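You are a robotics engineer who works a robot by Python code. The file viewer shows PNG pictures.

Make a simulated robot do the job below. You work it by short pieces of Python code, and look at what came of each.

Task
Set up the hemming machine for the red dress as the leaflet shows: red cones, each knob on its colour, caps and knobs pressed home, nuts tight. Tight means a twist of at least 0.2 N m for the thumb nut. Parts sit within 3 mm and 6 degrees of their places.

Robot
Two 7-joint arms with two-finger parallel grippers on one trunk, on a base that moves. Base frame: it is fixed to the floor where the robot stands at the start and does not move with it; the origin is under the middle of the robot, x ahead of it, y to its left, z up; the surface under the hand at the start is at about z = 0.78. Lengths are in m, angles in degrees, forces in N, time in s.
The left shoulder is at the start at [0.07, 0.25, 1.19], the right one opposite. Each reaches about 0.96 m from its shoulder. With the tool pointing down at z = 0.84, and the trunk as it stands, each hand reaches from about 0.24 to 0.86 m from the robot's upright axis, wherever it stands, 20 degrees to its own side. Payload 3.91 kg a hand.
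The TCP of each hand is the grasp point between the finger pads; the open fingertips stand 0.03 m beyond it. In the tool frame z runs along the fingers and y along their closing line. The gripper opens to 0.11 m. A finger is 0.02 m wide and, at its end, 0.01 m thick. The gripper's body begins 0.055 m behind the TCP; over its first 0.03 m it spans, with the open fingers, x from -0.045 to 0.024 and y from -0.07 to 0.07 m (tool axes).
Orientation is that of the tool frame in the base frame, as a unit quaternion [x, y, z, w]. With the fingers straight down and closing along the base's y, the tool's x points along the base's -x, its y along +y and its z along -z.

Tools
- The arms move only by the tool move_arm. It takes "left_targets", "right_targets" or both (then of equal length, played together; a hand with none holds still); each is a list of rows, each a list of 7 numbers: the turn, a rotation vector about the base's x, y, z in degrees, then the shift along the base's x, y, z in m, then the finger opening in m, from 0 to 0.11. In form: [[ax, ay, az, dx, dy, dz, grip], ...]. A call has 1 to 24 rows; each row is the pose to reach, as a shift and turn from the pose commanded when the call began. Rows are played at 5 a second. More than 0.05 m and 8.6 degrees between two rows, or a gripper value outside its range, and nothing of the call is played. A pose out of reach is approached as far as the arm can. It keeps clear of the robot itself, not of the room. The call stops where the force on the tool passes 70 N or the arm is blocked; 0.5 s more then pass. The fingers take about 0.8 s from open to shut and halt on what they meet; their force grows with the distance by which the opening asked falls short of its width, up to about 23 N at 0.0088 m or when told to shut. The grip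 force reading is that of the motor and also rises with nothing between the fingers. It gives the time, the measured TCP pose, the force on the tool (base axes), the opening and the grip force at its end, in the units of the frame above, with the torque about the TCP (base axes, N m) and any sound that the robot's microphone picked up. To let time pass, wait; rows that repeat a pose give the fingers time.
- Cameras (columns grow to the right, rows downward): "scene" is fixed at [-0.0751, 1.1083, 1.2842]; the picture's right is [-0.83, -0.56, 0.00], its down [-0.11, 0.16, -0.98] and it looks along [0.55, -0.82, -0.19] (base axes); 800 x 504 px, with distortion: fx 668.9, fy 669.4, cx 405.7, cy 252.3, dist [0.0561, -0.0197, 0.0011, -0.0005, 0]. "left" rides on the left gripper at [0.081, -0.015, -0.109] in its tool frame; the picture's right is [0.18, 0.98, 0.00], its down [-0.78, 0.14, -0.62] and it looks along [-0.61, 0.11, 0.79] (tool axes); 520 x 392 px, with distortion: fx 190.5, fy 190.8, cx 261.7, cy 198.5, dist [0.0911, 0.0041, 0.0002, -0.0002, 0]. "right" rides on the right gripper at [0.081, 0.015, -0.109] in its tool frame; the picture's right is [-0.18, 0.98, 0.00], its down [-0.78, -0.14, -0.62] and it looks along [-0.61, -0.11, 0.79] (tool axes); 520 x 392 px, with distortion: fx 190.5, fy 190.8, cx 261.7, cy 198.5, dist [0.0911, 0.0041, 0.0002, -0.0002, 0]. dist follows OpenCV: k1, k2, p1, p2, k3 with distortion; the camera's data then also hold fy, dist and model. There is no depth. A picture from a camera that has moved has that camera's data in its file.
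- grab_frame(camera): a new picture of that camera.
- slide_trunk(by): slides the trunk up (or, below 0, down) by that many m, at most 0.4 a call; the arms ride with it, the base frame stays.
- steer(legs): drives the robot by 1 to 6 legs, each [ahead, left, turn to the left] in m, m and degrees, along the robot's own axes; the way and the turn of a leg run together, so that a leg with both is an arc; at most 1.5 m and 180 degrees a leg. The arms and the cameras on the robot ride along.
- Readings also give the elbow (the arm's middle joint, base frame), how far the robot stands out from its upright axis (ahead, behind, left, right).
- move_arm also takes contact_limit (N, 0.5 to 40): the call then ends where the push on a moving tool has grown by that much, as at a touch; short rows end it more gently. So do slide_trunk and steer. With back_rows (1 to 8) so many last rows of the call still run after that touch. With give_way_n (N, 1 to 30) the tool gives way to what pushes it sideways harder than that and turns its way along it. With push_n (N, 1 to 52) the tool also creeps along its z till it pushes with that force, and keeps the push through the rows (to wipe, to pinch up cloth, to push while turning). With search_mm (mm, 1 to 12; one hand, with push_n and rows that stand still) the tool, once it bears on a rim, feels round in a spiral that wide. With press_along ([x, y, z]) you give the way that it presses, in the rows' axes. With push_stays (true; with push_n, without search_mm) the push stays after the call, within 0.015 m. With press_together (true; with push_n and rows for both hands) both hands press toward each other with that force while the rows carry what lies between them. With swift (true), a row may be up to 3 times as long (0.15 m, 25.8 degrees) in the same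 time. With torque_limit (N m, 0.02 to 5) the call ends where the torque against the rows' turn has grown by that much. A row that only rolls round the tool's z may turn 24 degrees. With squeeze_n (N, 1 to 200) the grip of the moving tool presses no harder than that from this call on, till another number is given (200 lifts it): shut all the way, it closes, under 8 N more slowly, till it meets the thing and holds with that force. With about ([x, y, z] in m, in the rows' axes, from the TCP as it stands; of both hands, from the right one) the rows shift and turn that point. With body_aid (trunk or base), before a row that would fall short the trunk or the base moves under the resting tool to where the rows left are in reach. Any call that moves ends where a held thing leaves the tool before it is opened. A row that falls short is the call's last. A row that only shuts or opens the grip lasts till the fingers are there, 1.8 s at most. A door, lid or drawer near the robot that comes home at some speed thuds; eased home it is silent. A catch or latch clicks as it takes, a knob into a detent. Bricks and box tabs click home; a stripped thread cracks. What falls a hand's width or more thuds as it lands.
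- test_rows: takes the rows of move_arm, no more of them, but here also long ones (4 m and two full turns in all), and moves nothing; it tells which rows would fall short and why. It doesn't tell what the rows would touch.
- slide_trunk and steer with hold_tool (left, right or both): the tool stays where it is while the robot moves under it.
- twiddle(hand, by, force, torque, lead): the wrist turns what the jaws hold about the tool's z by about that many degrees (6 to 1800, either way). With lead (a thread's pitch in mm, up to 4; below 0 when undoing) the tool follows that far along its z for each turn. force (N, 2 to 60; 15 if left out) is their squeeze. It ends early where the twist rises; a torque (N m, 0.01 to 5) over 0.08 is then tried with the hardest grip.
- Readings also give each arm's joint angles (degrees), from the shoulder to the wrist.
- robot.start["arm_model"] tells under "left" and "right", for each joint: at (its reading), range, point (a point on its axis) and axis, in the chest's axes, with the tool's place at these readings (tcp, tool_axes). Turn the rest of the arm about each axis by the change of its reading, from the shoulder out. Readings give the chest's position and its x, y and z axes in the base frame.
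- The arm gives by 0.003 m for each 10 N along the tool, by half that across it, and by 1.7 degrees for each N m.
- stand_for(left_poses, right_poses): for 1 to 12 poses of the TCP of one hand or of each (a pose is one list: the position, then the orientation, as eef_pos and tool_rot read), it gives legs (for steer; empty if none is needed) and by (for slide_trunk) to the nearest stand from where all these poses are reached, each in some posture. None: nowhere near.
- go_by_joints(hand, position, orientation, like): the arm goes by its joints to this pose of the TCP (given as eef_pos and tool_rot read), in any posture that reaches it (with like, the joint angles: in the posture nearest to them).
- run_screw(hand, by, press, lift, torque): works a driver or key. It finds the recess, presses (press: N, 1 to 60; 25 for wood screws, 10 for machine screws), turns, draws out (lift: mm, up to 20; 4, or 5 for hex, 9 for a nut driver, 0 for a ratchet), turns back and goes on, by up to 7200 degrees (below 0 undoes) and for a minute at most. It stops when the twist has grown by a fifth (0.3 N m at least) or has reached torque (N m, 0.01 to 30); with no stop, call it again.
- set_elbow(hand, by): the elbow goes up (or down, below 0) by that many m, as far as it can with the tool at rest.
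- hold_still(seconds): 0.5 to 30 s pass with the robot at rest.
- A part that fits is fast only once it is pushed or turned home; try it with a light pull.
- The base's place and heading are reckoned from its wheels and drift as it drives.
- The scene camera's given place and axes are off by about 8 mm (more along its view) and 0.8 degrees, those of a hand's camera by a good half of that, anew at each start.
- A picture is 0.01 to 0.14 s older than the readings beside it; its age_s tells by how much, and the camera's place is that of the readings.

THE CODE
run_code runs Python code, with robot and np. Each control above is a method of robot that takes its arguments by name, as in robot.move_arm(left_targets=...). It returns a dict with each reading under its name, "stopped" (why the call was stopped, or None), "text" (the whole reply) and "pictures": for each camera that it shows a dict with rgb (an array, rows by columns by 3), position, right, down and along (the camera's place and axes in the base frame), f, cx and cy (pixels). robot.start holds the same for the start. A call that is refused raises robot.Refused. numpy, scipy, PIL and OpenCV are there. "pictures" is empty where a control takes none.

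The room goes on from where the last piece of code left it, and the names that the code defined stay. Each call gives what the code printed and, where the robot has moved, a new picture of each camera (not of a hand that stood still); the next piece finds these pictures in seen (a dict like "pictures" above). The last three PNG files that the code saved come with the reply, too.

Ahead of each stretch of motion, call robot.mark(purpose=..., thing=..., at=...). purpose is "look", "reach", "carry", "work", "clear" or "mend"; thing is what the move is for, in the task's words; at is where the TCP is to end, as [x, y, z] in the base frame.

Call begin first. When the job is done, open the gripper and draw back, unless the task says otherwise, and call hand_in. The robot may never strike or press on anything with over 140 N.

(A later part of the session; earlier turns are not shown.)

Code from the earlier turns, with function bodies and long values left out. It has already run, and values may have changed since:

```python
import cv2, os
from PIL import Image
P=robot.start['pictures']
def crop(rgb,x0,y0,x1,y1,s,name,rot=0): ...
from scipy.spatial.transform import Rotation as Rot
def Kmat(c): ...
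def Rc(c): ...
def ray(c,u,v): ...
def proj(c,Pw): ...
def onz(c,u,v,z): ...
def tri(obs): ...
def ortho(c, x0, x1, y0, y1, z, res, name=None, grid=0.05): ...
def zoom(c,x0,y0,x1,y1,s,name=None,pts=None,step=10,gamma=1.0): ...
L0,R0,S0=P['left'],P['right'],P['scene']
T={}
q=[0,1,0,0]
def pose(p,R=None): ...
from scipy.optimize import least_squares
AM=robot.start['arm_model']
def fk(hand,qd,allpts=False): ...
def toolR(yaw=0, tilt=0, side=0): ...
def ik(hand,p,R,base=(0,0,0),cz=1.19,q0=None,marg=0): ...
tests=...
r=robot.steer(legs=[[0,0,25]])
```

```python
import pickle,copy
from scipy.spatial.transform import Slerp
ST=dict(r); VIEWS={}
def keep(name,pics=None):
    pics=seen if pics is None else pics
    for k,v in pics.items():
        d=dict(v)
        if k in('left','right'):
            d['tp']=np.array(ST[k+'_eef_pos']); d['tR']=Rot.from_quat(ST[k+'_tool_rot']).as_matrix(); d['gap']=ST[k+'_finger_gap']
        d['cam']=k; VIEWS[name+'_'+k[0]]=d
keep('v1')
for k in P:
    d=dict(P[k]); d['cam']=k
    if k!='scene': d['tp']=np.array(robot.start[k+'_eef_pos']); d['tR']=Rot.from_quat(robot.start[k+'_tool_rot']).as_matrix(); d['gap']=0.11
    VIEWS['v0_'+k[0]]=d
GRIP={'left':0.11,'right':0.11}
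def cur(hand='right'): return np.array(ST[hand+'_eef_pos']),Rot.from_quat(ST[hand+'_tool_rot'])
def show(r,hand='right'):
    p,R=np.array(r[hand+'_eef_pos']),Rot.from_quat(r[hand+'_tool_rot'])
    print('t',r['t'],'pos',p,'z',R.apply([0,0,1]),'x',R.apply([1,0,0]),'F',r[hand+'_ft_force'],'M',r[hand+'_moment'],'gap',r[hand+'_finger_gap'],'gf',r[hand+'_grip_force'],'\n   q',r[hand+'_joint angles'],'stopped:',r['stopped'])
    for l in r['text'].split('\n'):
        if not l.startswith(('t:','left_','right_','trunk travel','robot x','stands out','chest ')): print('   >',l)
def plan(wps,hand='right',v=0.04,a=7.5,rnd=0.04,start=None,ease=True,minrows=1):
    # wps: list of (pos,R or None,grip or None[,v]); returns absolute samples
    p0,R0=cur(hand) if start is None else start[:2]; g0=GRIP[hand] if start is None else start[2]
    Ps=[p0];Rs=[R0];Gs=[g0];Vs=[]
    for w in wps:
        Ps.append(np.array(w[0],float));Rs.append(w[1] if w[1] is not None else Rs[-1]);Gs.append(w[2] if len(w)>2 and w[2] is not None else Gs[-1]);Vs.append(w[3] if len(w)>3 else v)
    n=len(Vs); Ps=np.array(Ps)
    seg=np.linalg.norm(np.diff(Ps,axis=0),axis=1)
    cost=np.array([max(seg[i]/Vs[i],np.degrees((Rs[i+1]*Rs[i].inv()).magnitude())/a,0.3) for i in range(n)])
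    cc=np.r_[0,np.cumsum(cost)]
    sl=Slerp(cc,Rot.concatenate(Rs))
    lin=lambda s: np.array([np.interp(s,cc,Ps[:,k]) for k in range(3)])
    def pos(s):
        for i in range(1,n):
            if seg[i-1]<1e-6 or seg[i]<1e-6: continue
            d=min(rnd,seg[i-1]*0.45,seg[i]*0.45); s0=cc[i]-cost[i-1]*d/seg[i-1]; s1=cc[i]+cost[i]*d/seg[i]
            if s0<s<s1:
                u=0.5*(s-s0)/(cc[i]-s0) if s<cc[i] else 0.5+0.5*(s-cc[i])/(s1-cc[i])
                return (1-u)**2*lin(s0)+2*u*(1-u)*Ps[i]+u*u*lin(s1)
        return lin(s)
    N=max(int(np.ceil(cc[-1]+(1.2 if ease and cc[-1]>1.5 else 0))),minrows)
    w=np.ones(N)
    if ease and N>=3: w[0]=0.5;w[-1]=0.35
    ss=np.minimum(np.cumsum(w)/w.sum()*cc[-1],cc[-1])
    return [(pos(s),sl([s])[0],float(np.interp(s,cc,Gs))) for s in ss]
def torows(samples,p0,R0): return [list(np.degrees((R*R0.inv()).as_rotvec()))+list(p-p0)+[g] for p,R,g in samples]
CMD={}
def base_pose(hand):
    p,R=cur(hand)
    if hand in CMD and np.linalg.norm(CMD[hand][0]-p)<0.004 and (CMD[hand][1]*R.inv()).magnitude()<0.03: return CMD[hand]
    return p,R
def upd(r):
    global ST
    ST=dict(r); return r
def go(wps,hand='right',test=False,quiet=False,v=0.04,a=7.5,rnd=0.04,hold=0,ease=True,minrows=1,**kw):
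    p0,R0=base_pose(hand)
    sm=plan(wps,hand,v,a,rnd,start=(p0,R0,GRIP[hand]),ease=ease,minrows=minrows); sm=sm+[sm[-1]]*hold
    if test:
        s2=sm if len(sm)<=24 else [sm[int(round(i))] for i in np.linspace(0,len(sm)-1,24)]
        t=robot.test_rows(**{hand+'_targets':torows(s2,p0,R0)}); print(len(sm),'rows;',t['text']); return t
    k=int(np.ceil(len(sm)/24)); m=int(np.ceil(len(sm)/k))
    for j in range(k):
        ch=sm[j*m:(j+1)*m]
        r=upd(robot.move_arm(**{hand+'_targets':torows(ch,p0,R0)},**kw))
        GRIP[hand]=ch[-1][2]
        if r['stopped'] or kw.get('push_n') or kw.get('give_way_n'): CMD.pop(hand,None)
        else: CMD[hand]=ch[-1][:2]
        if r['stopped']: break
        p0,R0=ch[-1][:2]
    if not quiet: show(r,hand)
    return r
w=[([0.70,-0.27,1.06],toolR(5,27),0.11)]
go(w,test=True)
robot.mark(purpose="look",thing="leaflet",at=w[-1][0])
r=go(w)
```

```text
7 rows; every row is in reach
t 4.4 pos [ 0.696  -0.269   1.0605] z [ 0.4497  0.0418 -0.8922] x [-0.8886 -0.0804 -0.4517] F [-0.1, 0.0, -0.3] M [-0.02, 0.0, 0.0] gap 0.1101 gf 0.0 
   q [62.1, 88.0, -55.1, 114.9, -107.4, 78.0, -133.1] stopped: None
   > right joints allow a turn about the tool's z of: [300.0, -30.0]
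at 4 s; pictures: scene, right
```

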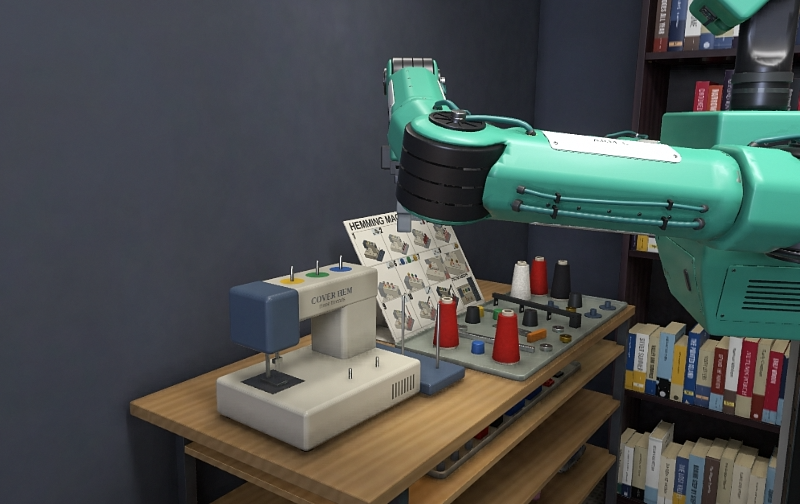

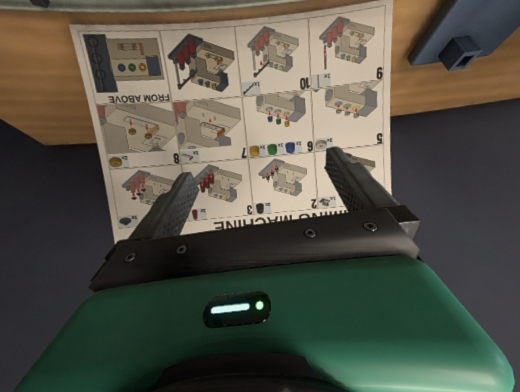

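```python
keep('v2')
def avg(cam,n=4):
    fr=[robot.grab_frame(camera=cam)['pictures'][cam] for i in range(n)]
    d=dict(fr[-1]); d['rgb']=np.clip(np.mean([f['rgb'].astype(float) for f in fr],0),0,255).round().astype(np.uint8); return d
c=avg('right',6); keep('v2',{'right':c})
crop(c['rgb'],225,0,400,235,6,'a.png',2)
crop(c['rgb'],65,10,250,245,6,'b.png',2)
```

```text
at 4 s; pictures: a.png, b.png
```

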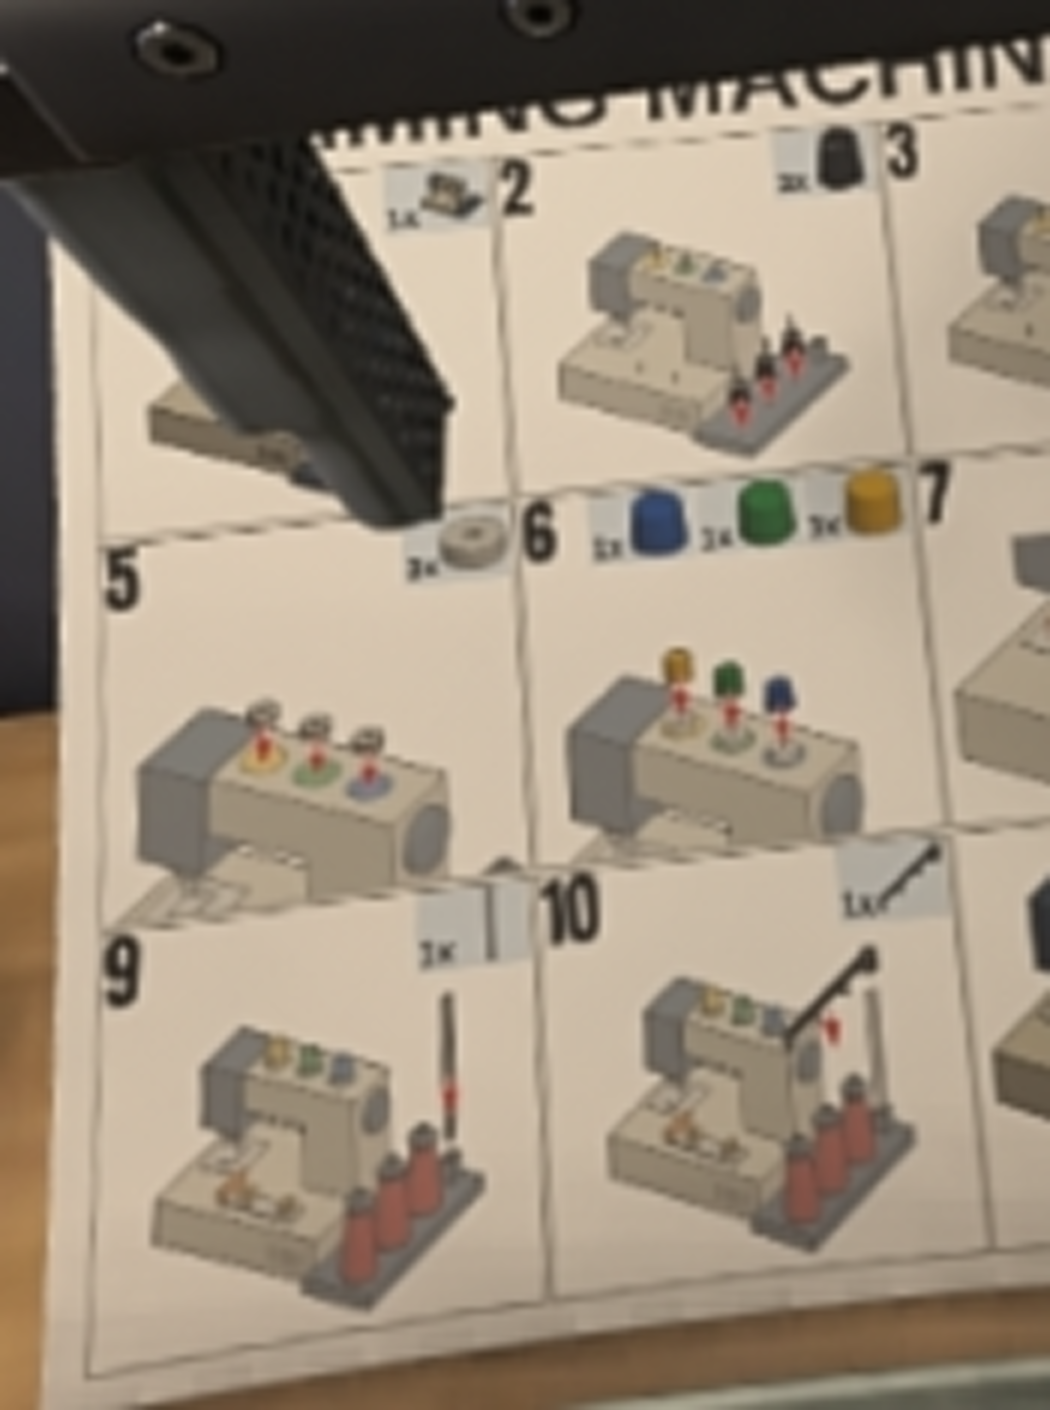

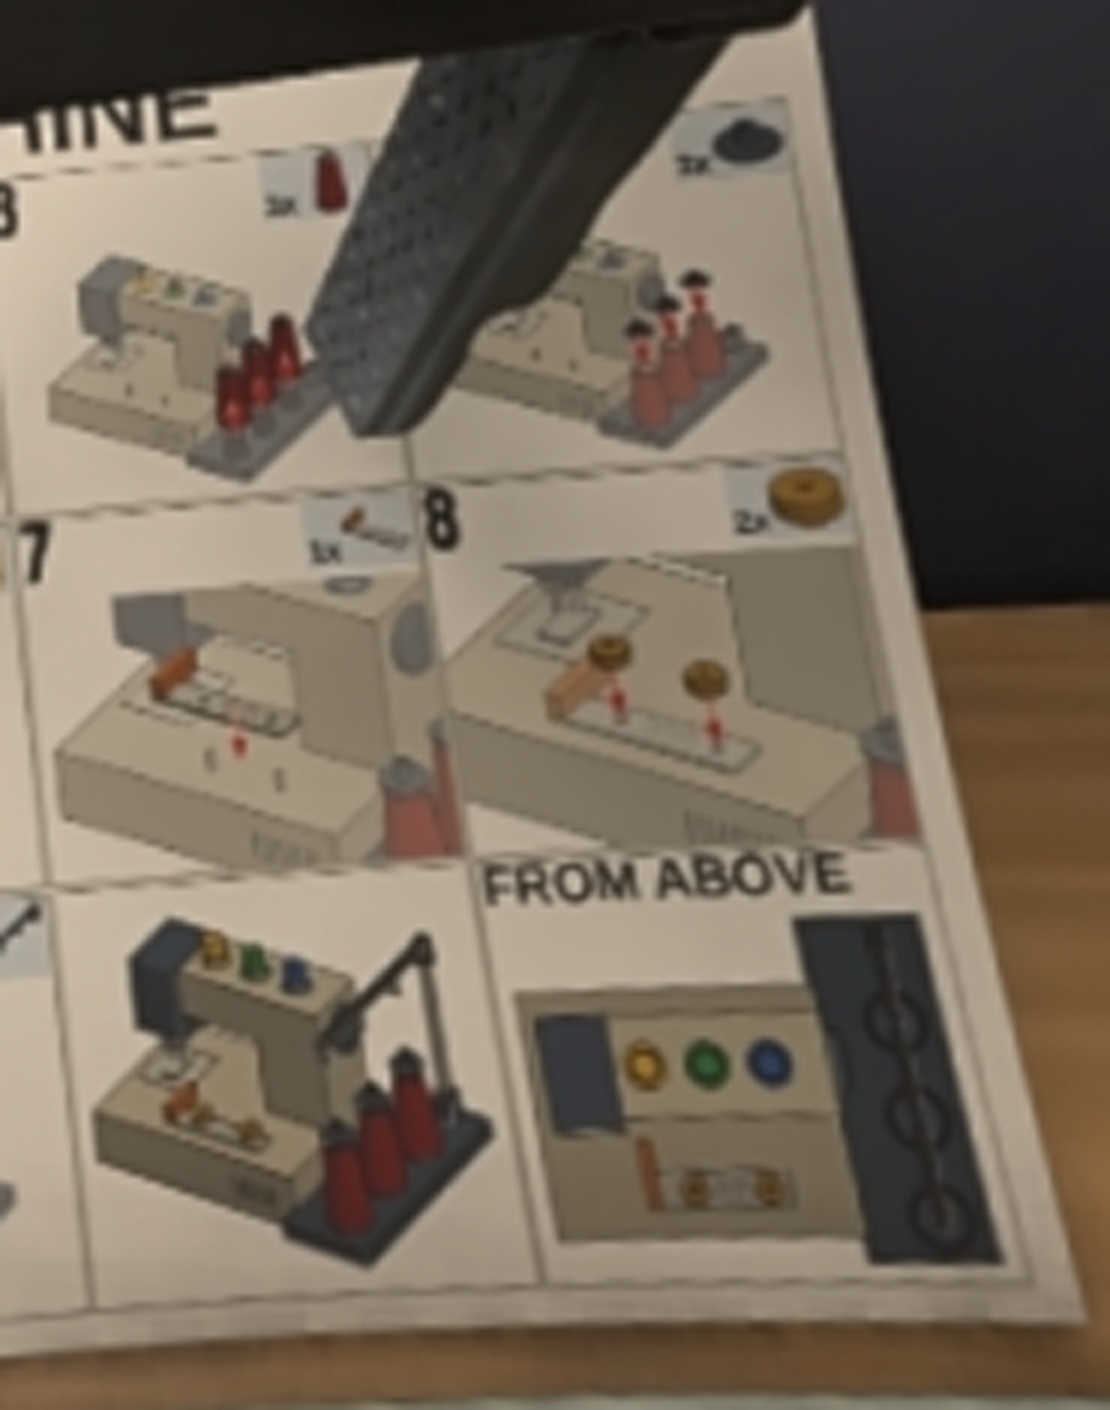

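```python
c=VIEWS['v2_r']
for n in ['v0_r','v1_r','v2_r','v0_l','v1_l']:
    c_=VIEWS[n]; print(n,c_['tR'].T@(c_['position']-c_['tp']),(c_['tR'].T@Rc(c_)).T.ravel())
def t2w(c,pt): return np.atleast_2d(pt)@c['tR'].T+c['tp']
tips=np.array([[sx*0.01,sy*(0.055+o),0.03] for sx in(1,-1) for sy in (1,-1) for o in (0,0.01)])
uv=proj(c,t2w(c,tips)); print(np.c_[tips,uv])
a=zoom(c,150,150,220,220,10,pts=uv,gamma=0.6); b=zoom(c,310,130,380,200,10,pts=uv,gamma=0.6)
Image.fromarray(np.hstack([a,b])).save('a.png')
zoom(VIEWS['v1_r'],60,0,300,200,6,'b.png')
zoom(VIEWS['v1_r'],270,80,500,290,6,'c.png')
```

```text
v0_r [ 0.0807  0.0139 -0.1095] [-0.18    0.9837 -0.0011 -0.7747 -0.1425 -0.616  -0.6061 -0.11    0.7877]
v1_r [ 0.0803  0.0151 -0.107 ] [-0.1779  0.984   0.0007 -0.7755 -0.1398 -0.6157 -0.6058 -0.1101  0.788 ]
v2_r [ 0.0784  0.0149 -0.1094] [-0.1801  0.9837  0.0011 -0.7763 -0.1414 -0.6143 -0.6041 -0.1115  0.7891]
v0_l [ 0.0816 -0.0151 -0.1098] [ 0.1786  0.9839  0.     -0.7753  0.1407 -0.6158 -0.6059  0.1099  0.7879]
v1_l [ 0.0795 -0.015  -0.1098] [ 0.1781  0.984   0.0012 -0.7749  0.141  -0.6161 -0.6064  0.1088  0.7876]
[[  0.01     0.055    0.03   330.1799 148.0052]
 [  0.01     0.065    0.03   344.2384 145.4459]
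 [  0.01    -0.055    0.03   193.3528 170.987 ]
 [  0.01    -0.065    0.03   181.662  172.787 ]
 [ -0.01     0.055    0.03   329.0616 170.9347]
 [ -0.01     0.065    0.03   341.9427 168.8697]
 [ -0.01    -0.055    0.03   202.5035 190.5016]
 [ -0.01    -0.065    0.03   191.6786 192.1136]]
at 4 s; pictures: a.png, b.png, c.png
```

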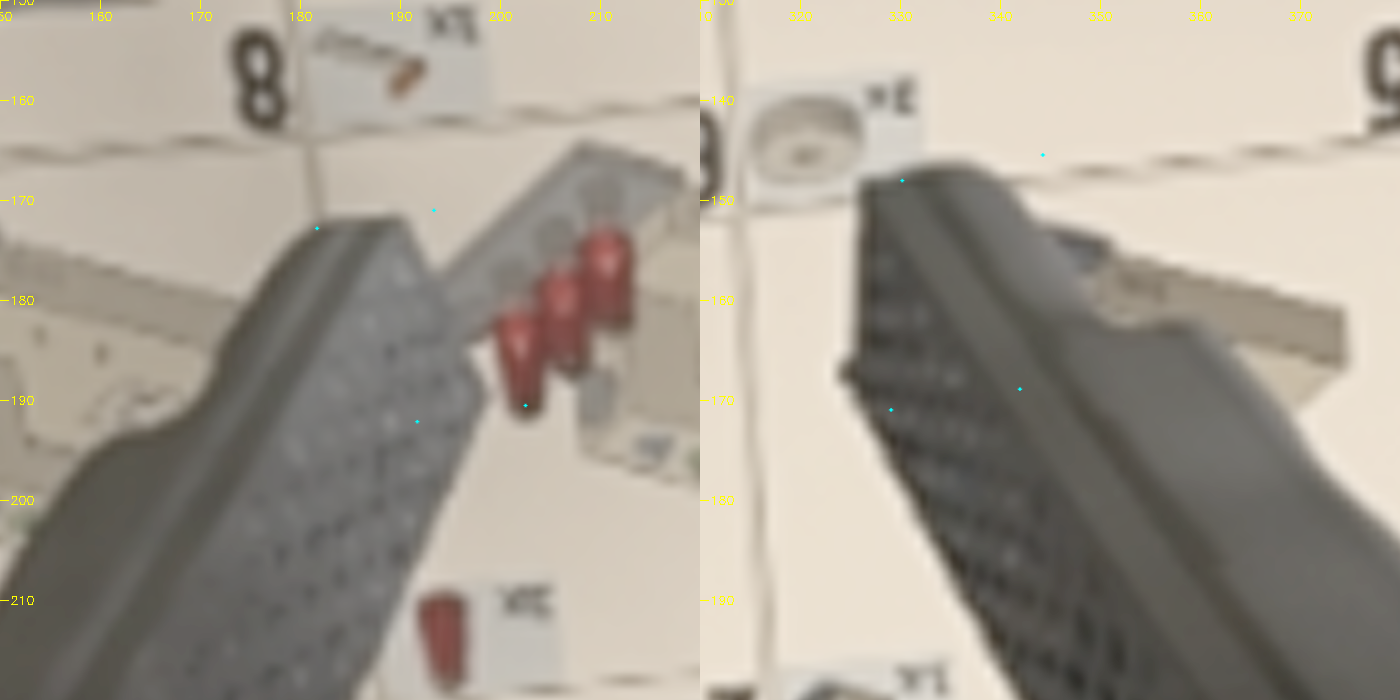

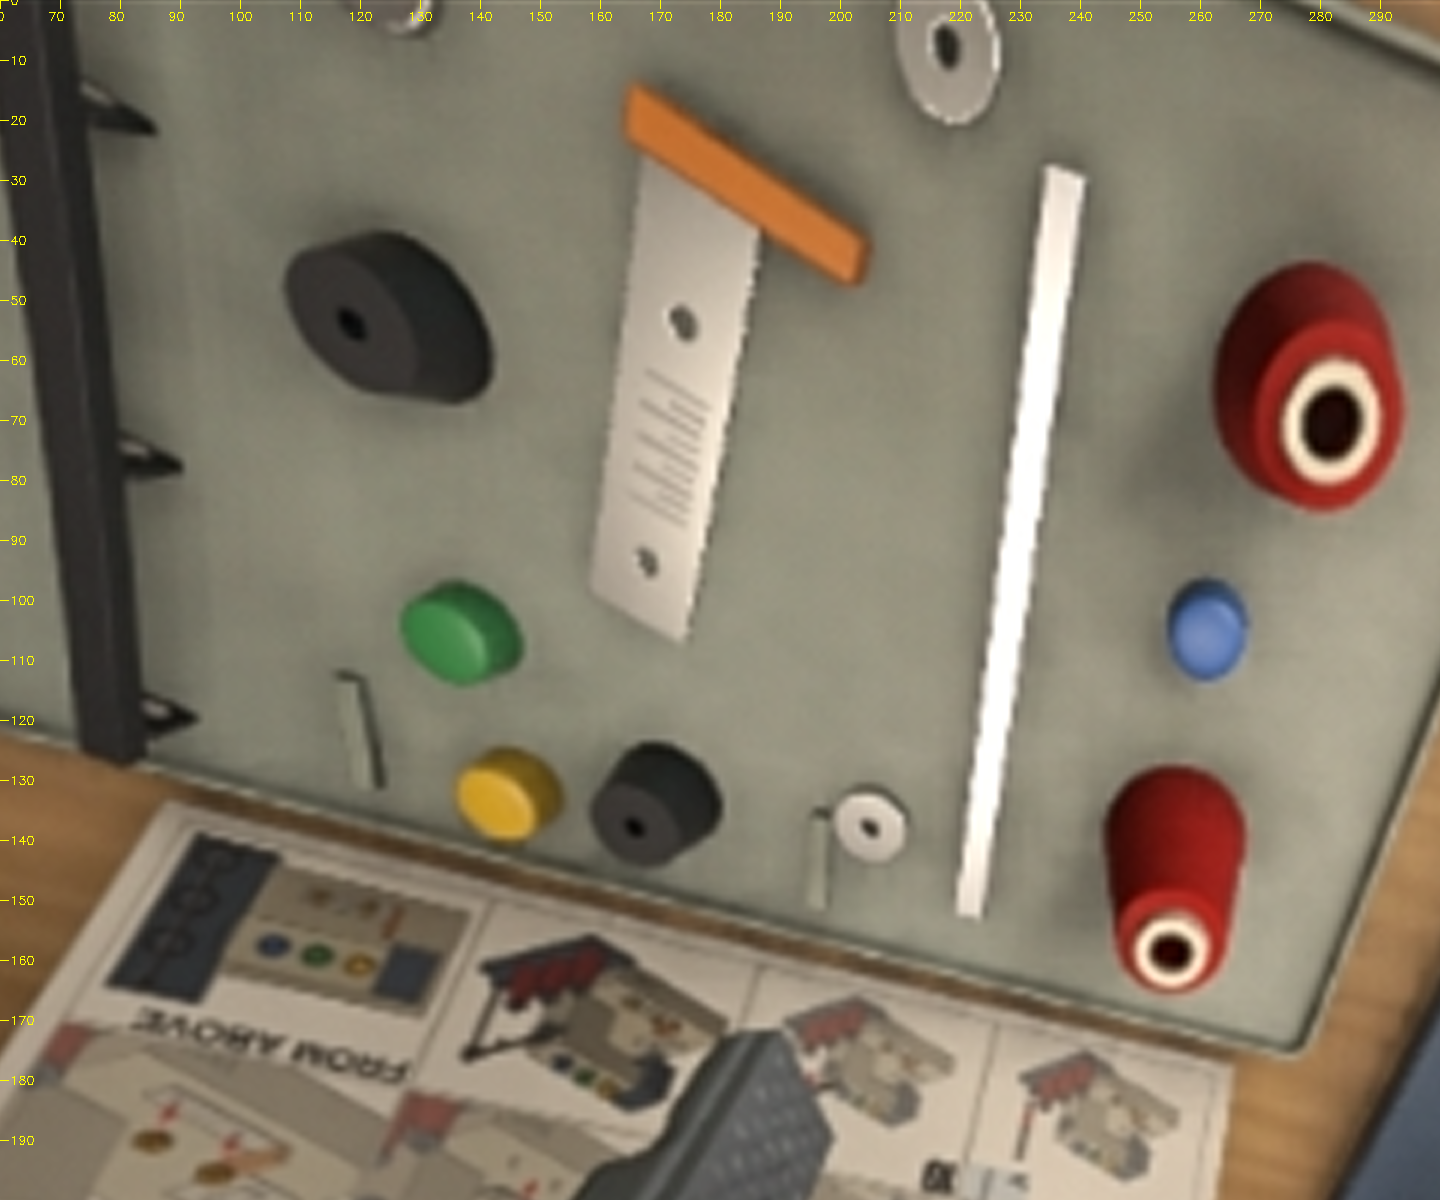

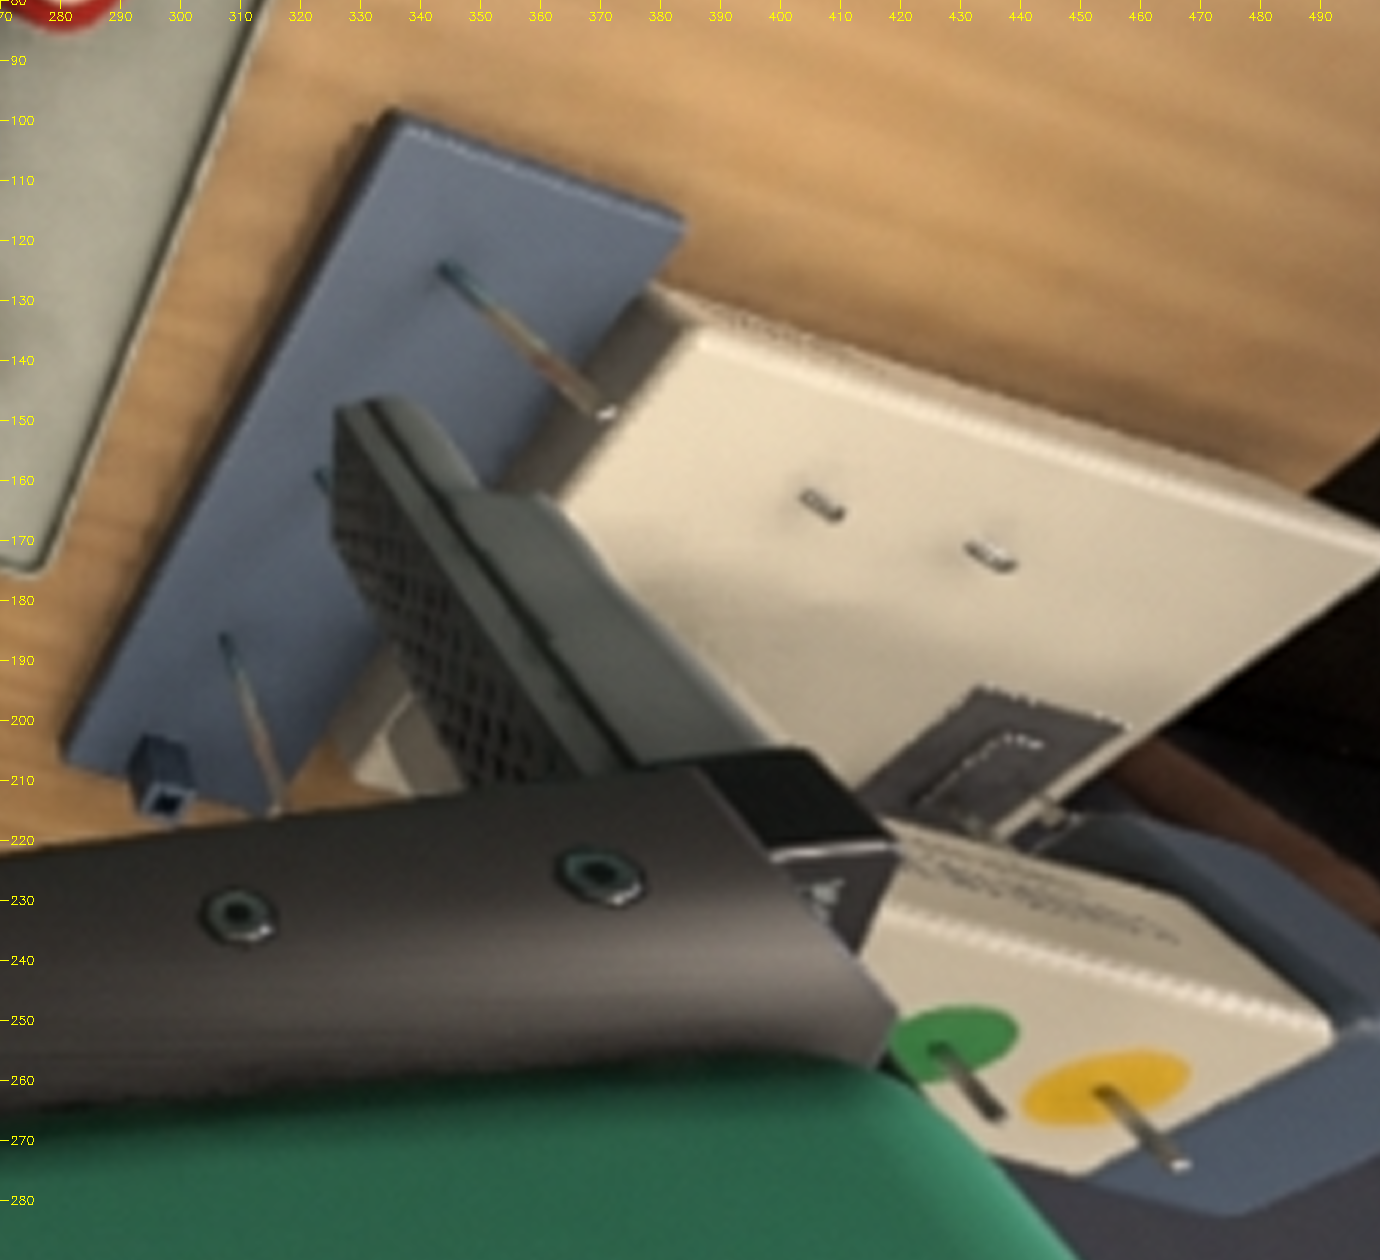

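```python
for i in range(3):
    g=robot.grab_frame(camera='right'); print({k:v for k,v in g.items() if k!='pictures'}); cc=g['pictures']['right']; print(cc['position'],cc['right'],cc['along'],cc['age_s'])
print(seen['right']['position'],seen['right']['along'])
print(ST['text'])
print([m for m in dir(robot) if not m.startswith('_')])
def fkw(r,hand='right'):
    a,b=fk(hand,r[hand+'_joint angles']); C=np.array(r['chest axes']).T
    return np.array(r['chest position'])+C@a, C@b, np.array(r['chest position'])+C.T@a
print(fkw(ST),fkw(robot.start),robot.start['right_eef_pos'])
```

```text
{'stopped': None, 'text': 'taken', 'taken': ''}
[ 0.5758 -0.265   1.1227] [0.0714 0.9941 0.0813] [ 0.9017 -0.0295 -0.4313] 0.042
{'stopped': None, 'text': 'taken', 'taken': ''}
[ 0.5758 -0.265   1.1227] [0.0714 0.9941 0.0813] [ 0.9017 -0.0295 -0.4313] 0.042
{'stopped': None, 'text': 'taken', 'taken': ''}
[ 0.5758 -0.265   1.1227] [0.0714 0.9941 0.0813] [ 0.9017 -0.0295 -0.4313] 0.042
[ 0.5758 -0.265   1.1227] [ 0.9017 -0.0295 -0.4313]
t: 4.4
left_eef_pos: [0.4951, 0.2348, 1.1431]
left_tool_rot: [-0.211, 0.978, 0.001, -0.001]
left_ft_force: [-0.7, 0.1, 0.4]
left_moment: [0.0, 0.02, -0.02]
left_finger_gap: 0.1101
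left_grip_force: 0.1
left_joint angles: [95.1, 18.3, -75.3, 95.3, -83.5, 105.7, -101.5]
left_elbow: [0.2688, 0.5091, 1.2327]
right_eef_pos: [0.696, -0.269, 1.0605]
right_tool_rot: [-0.044, 0.972, 0.011, 0.232]
right_ft_force: [-0.1, 0.0, -0.3]
right_moment: [-0.02, 0.0, 0.0]
right_finger_gap: 0.1101
right_grip_force: 0.0
right_joint angles: [62.1, 88.0, -55.1, 114.9, -107.4, 78.0, -133.1]
right_elbow: [0.3596, -0.5496, 1.1896]
right joints allow a turn about the tool's z of: [300.0, -30.0]
trunk travel left (down, up): [-0.625, 0.315]
robot x, y, heading: [-0.0012, -0.002, 24.2]
stands out: [0.594, 0.29, 0.427, 0.722]
chest position: [0.0051, -0.001, 1.1925]
chest axes: [[0.9116, 0.411, -0.0034], [-0.411, 0.9116, 0.0016], [0.0038, -0.0001, 1.0]]
['Refused', 'start']
(array([ 0.693 , -0.2708,  1.0637]), array([[-0.8876, -0.0872,  0.4522],
       [-0.0777,  0.9962,  0.0396],
       [-0.454 , -0.0001, -0.891 ]]), array([ 0.2591, -0.6957,  1.0684])) (array([ 0.4258, -0.344 ,  1.1339]), array([[-1.    , -0.0001,  0.003 ],
       [-0.0001,  1.    , -0.0009],
       [-0.003 , -0.0009, -1.    ]]), array([ 0.4262, -0.3441,  1.1379])) [0.4297, -0.3438, 1.1315]
at 4 s; pictures: none, as the robot has not moved
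```

```python
print(r['pictures'].keys())
for k,v in r['pictures'].items(): print(k,v['position'],v['along'],v['age_s'])
g=robot.grab_frame(camera='left')['pictures']['left']; print(g['position'],g['along'],VIEWS['v1_l']['position'],VIEWS['v1_l']['along'])
zoom(g,80,0,330,230,6,'a.png')
```

```text
dict_keys([])
[0.4276 0.1888 1.253 ] [ 0.5045  0.3505 -0.7891] [0.4292 0.1878 1.2524] [ 0.5057  0.3504 -0.7883]
at 4 s; pictures: a.png
```

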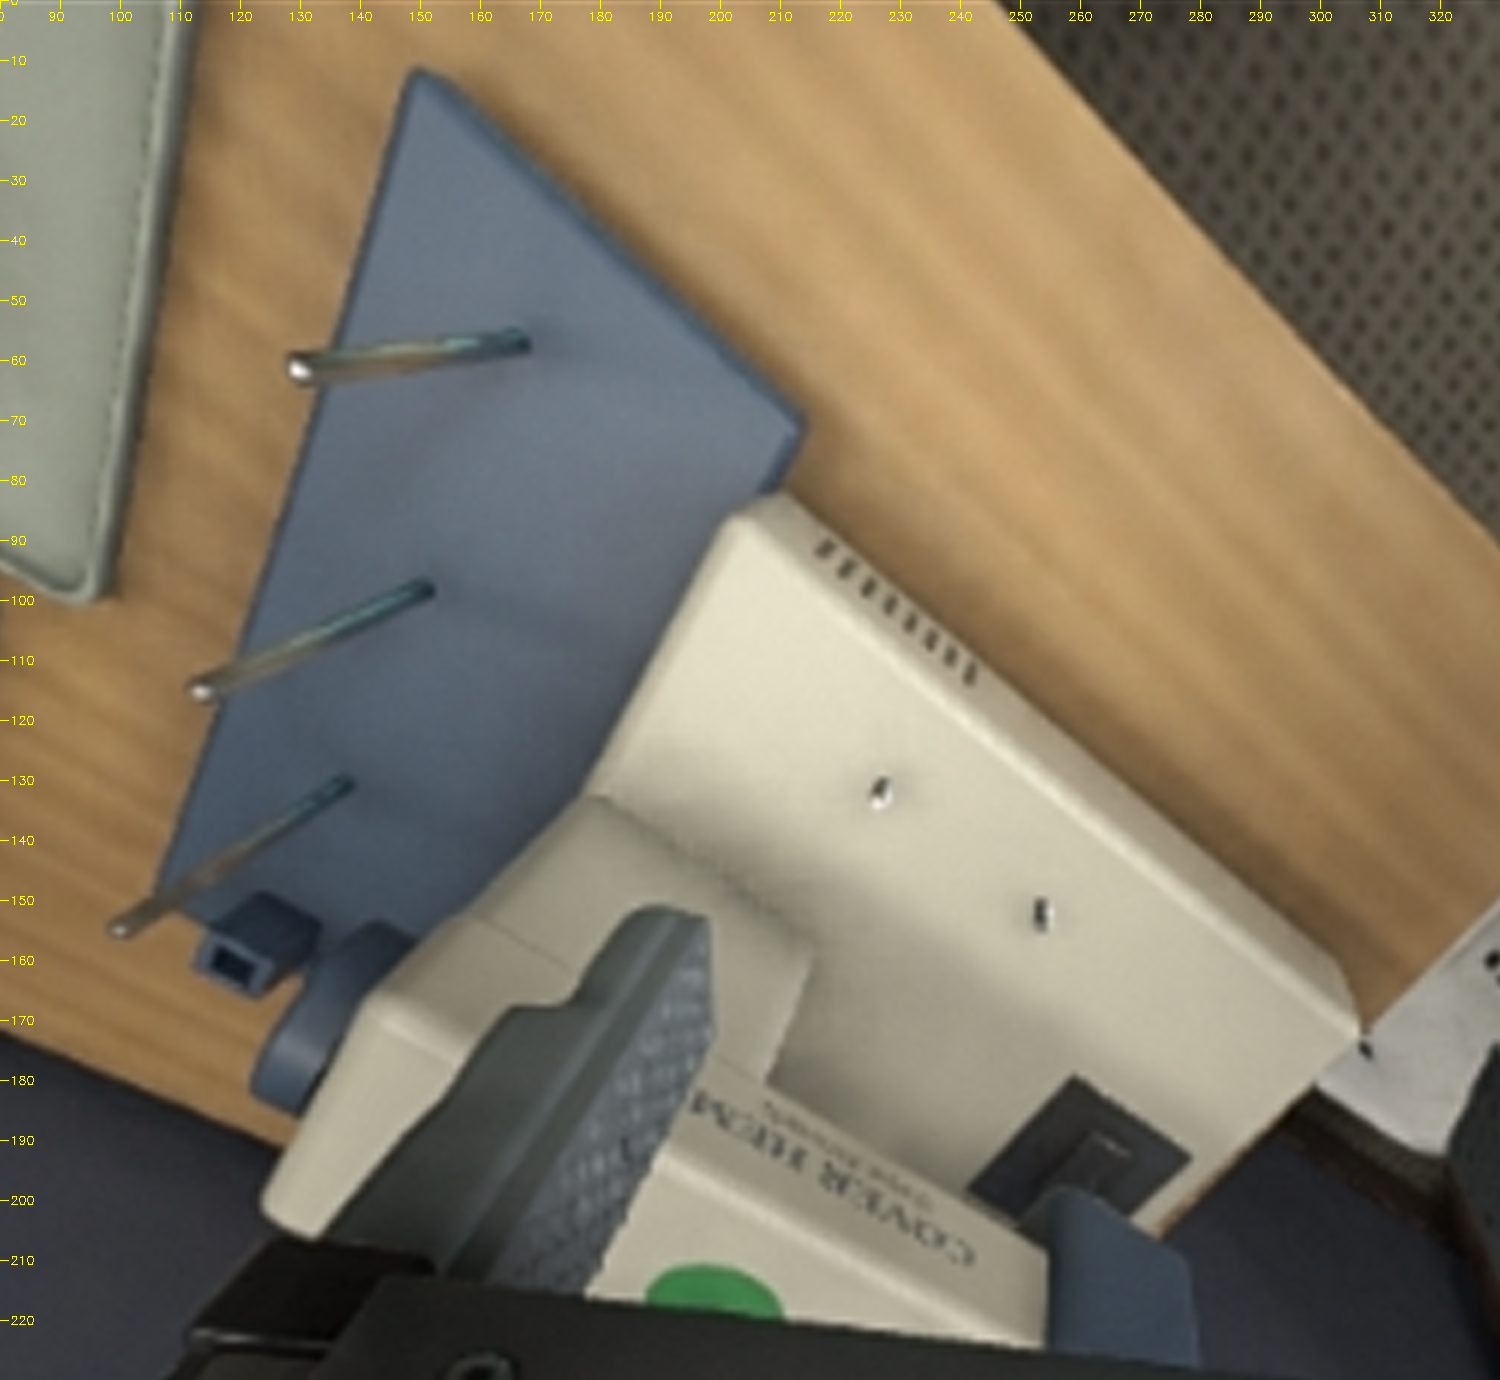

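```python
keep('v2',{'left':avg('left',4)})
A_,B_=VIEWS['v1_l'],VIEWS['v2_l']
ga=cv2.cvtColor(A_['rgb'],cv2.COLOR_RGB2GRAY);gb=cv2.cvtColor(B_['rgb'],cv2.COLOR_RGB2GRAY)
pts=np.array([[130,61],[167,57],[113,115],[150,99],[119,160],[226,132],[253,152],[259,181],[150,12],[214,71],[95,98]],np.float32)
p2,st,er=cv2.calcOpticalFlowPyrLK(ga,gb,pts.reshape(-1,1,2),None,winSize=(15,15),maxLevel=1)
print((p2[:,0]-pts).T)
W=np.array([onz(A_,u,v,0.83) for u,v in pts]); print((proj(B_,W)-pts).T)
zoom(VIEWS['v0_l'],0,0,260,180,6,'a.png')
zoom(VIEWS['v0_s'],420,240,640,390,7,'b.png')
zoom(VIEWS['v2_r'],340,0,520,130,7,'c.png')
```

```text
[[-0.4204 -0.5102 -0.3412 -0.6125 -0.1539 -0.1738 -0.047  -0.1624 -0.3536
  -0.3988 -0.3078]
 [-0.407  -0.1047 -0.285  -0.0989 -0.2105 -0.2785 -0.1558 -0.0303 -0.153
  -0.0193 -0.1503]]
[[-0.9817 -1.0637 -0.8605 -0.9276 -0.7781 -0.9547 -0.9374 -0.8345 -1.1324
  -1.1418 -0.8786]
 [ 1.0054  1.0087  0.7597  0.7886  0.617   0.5738  0.47    0.3734  1.3432
   0.8973  0.8475]]
at 4 s; pictures: a.png, b.png, c.png
```

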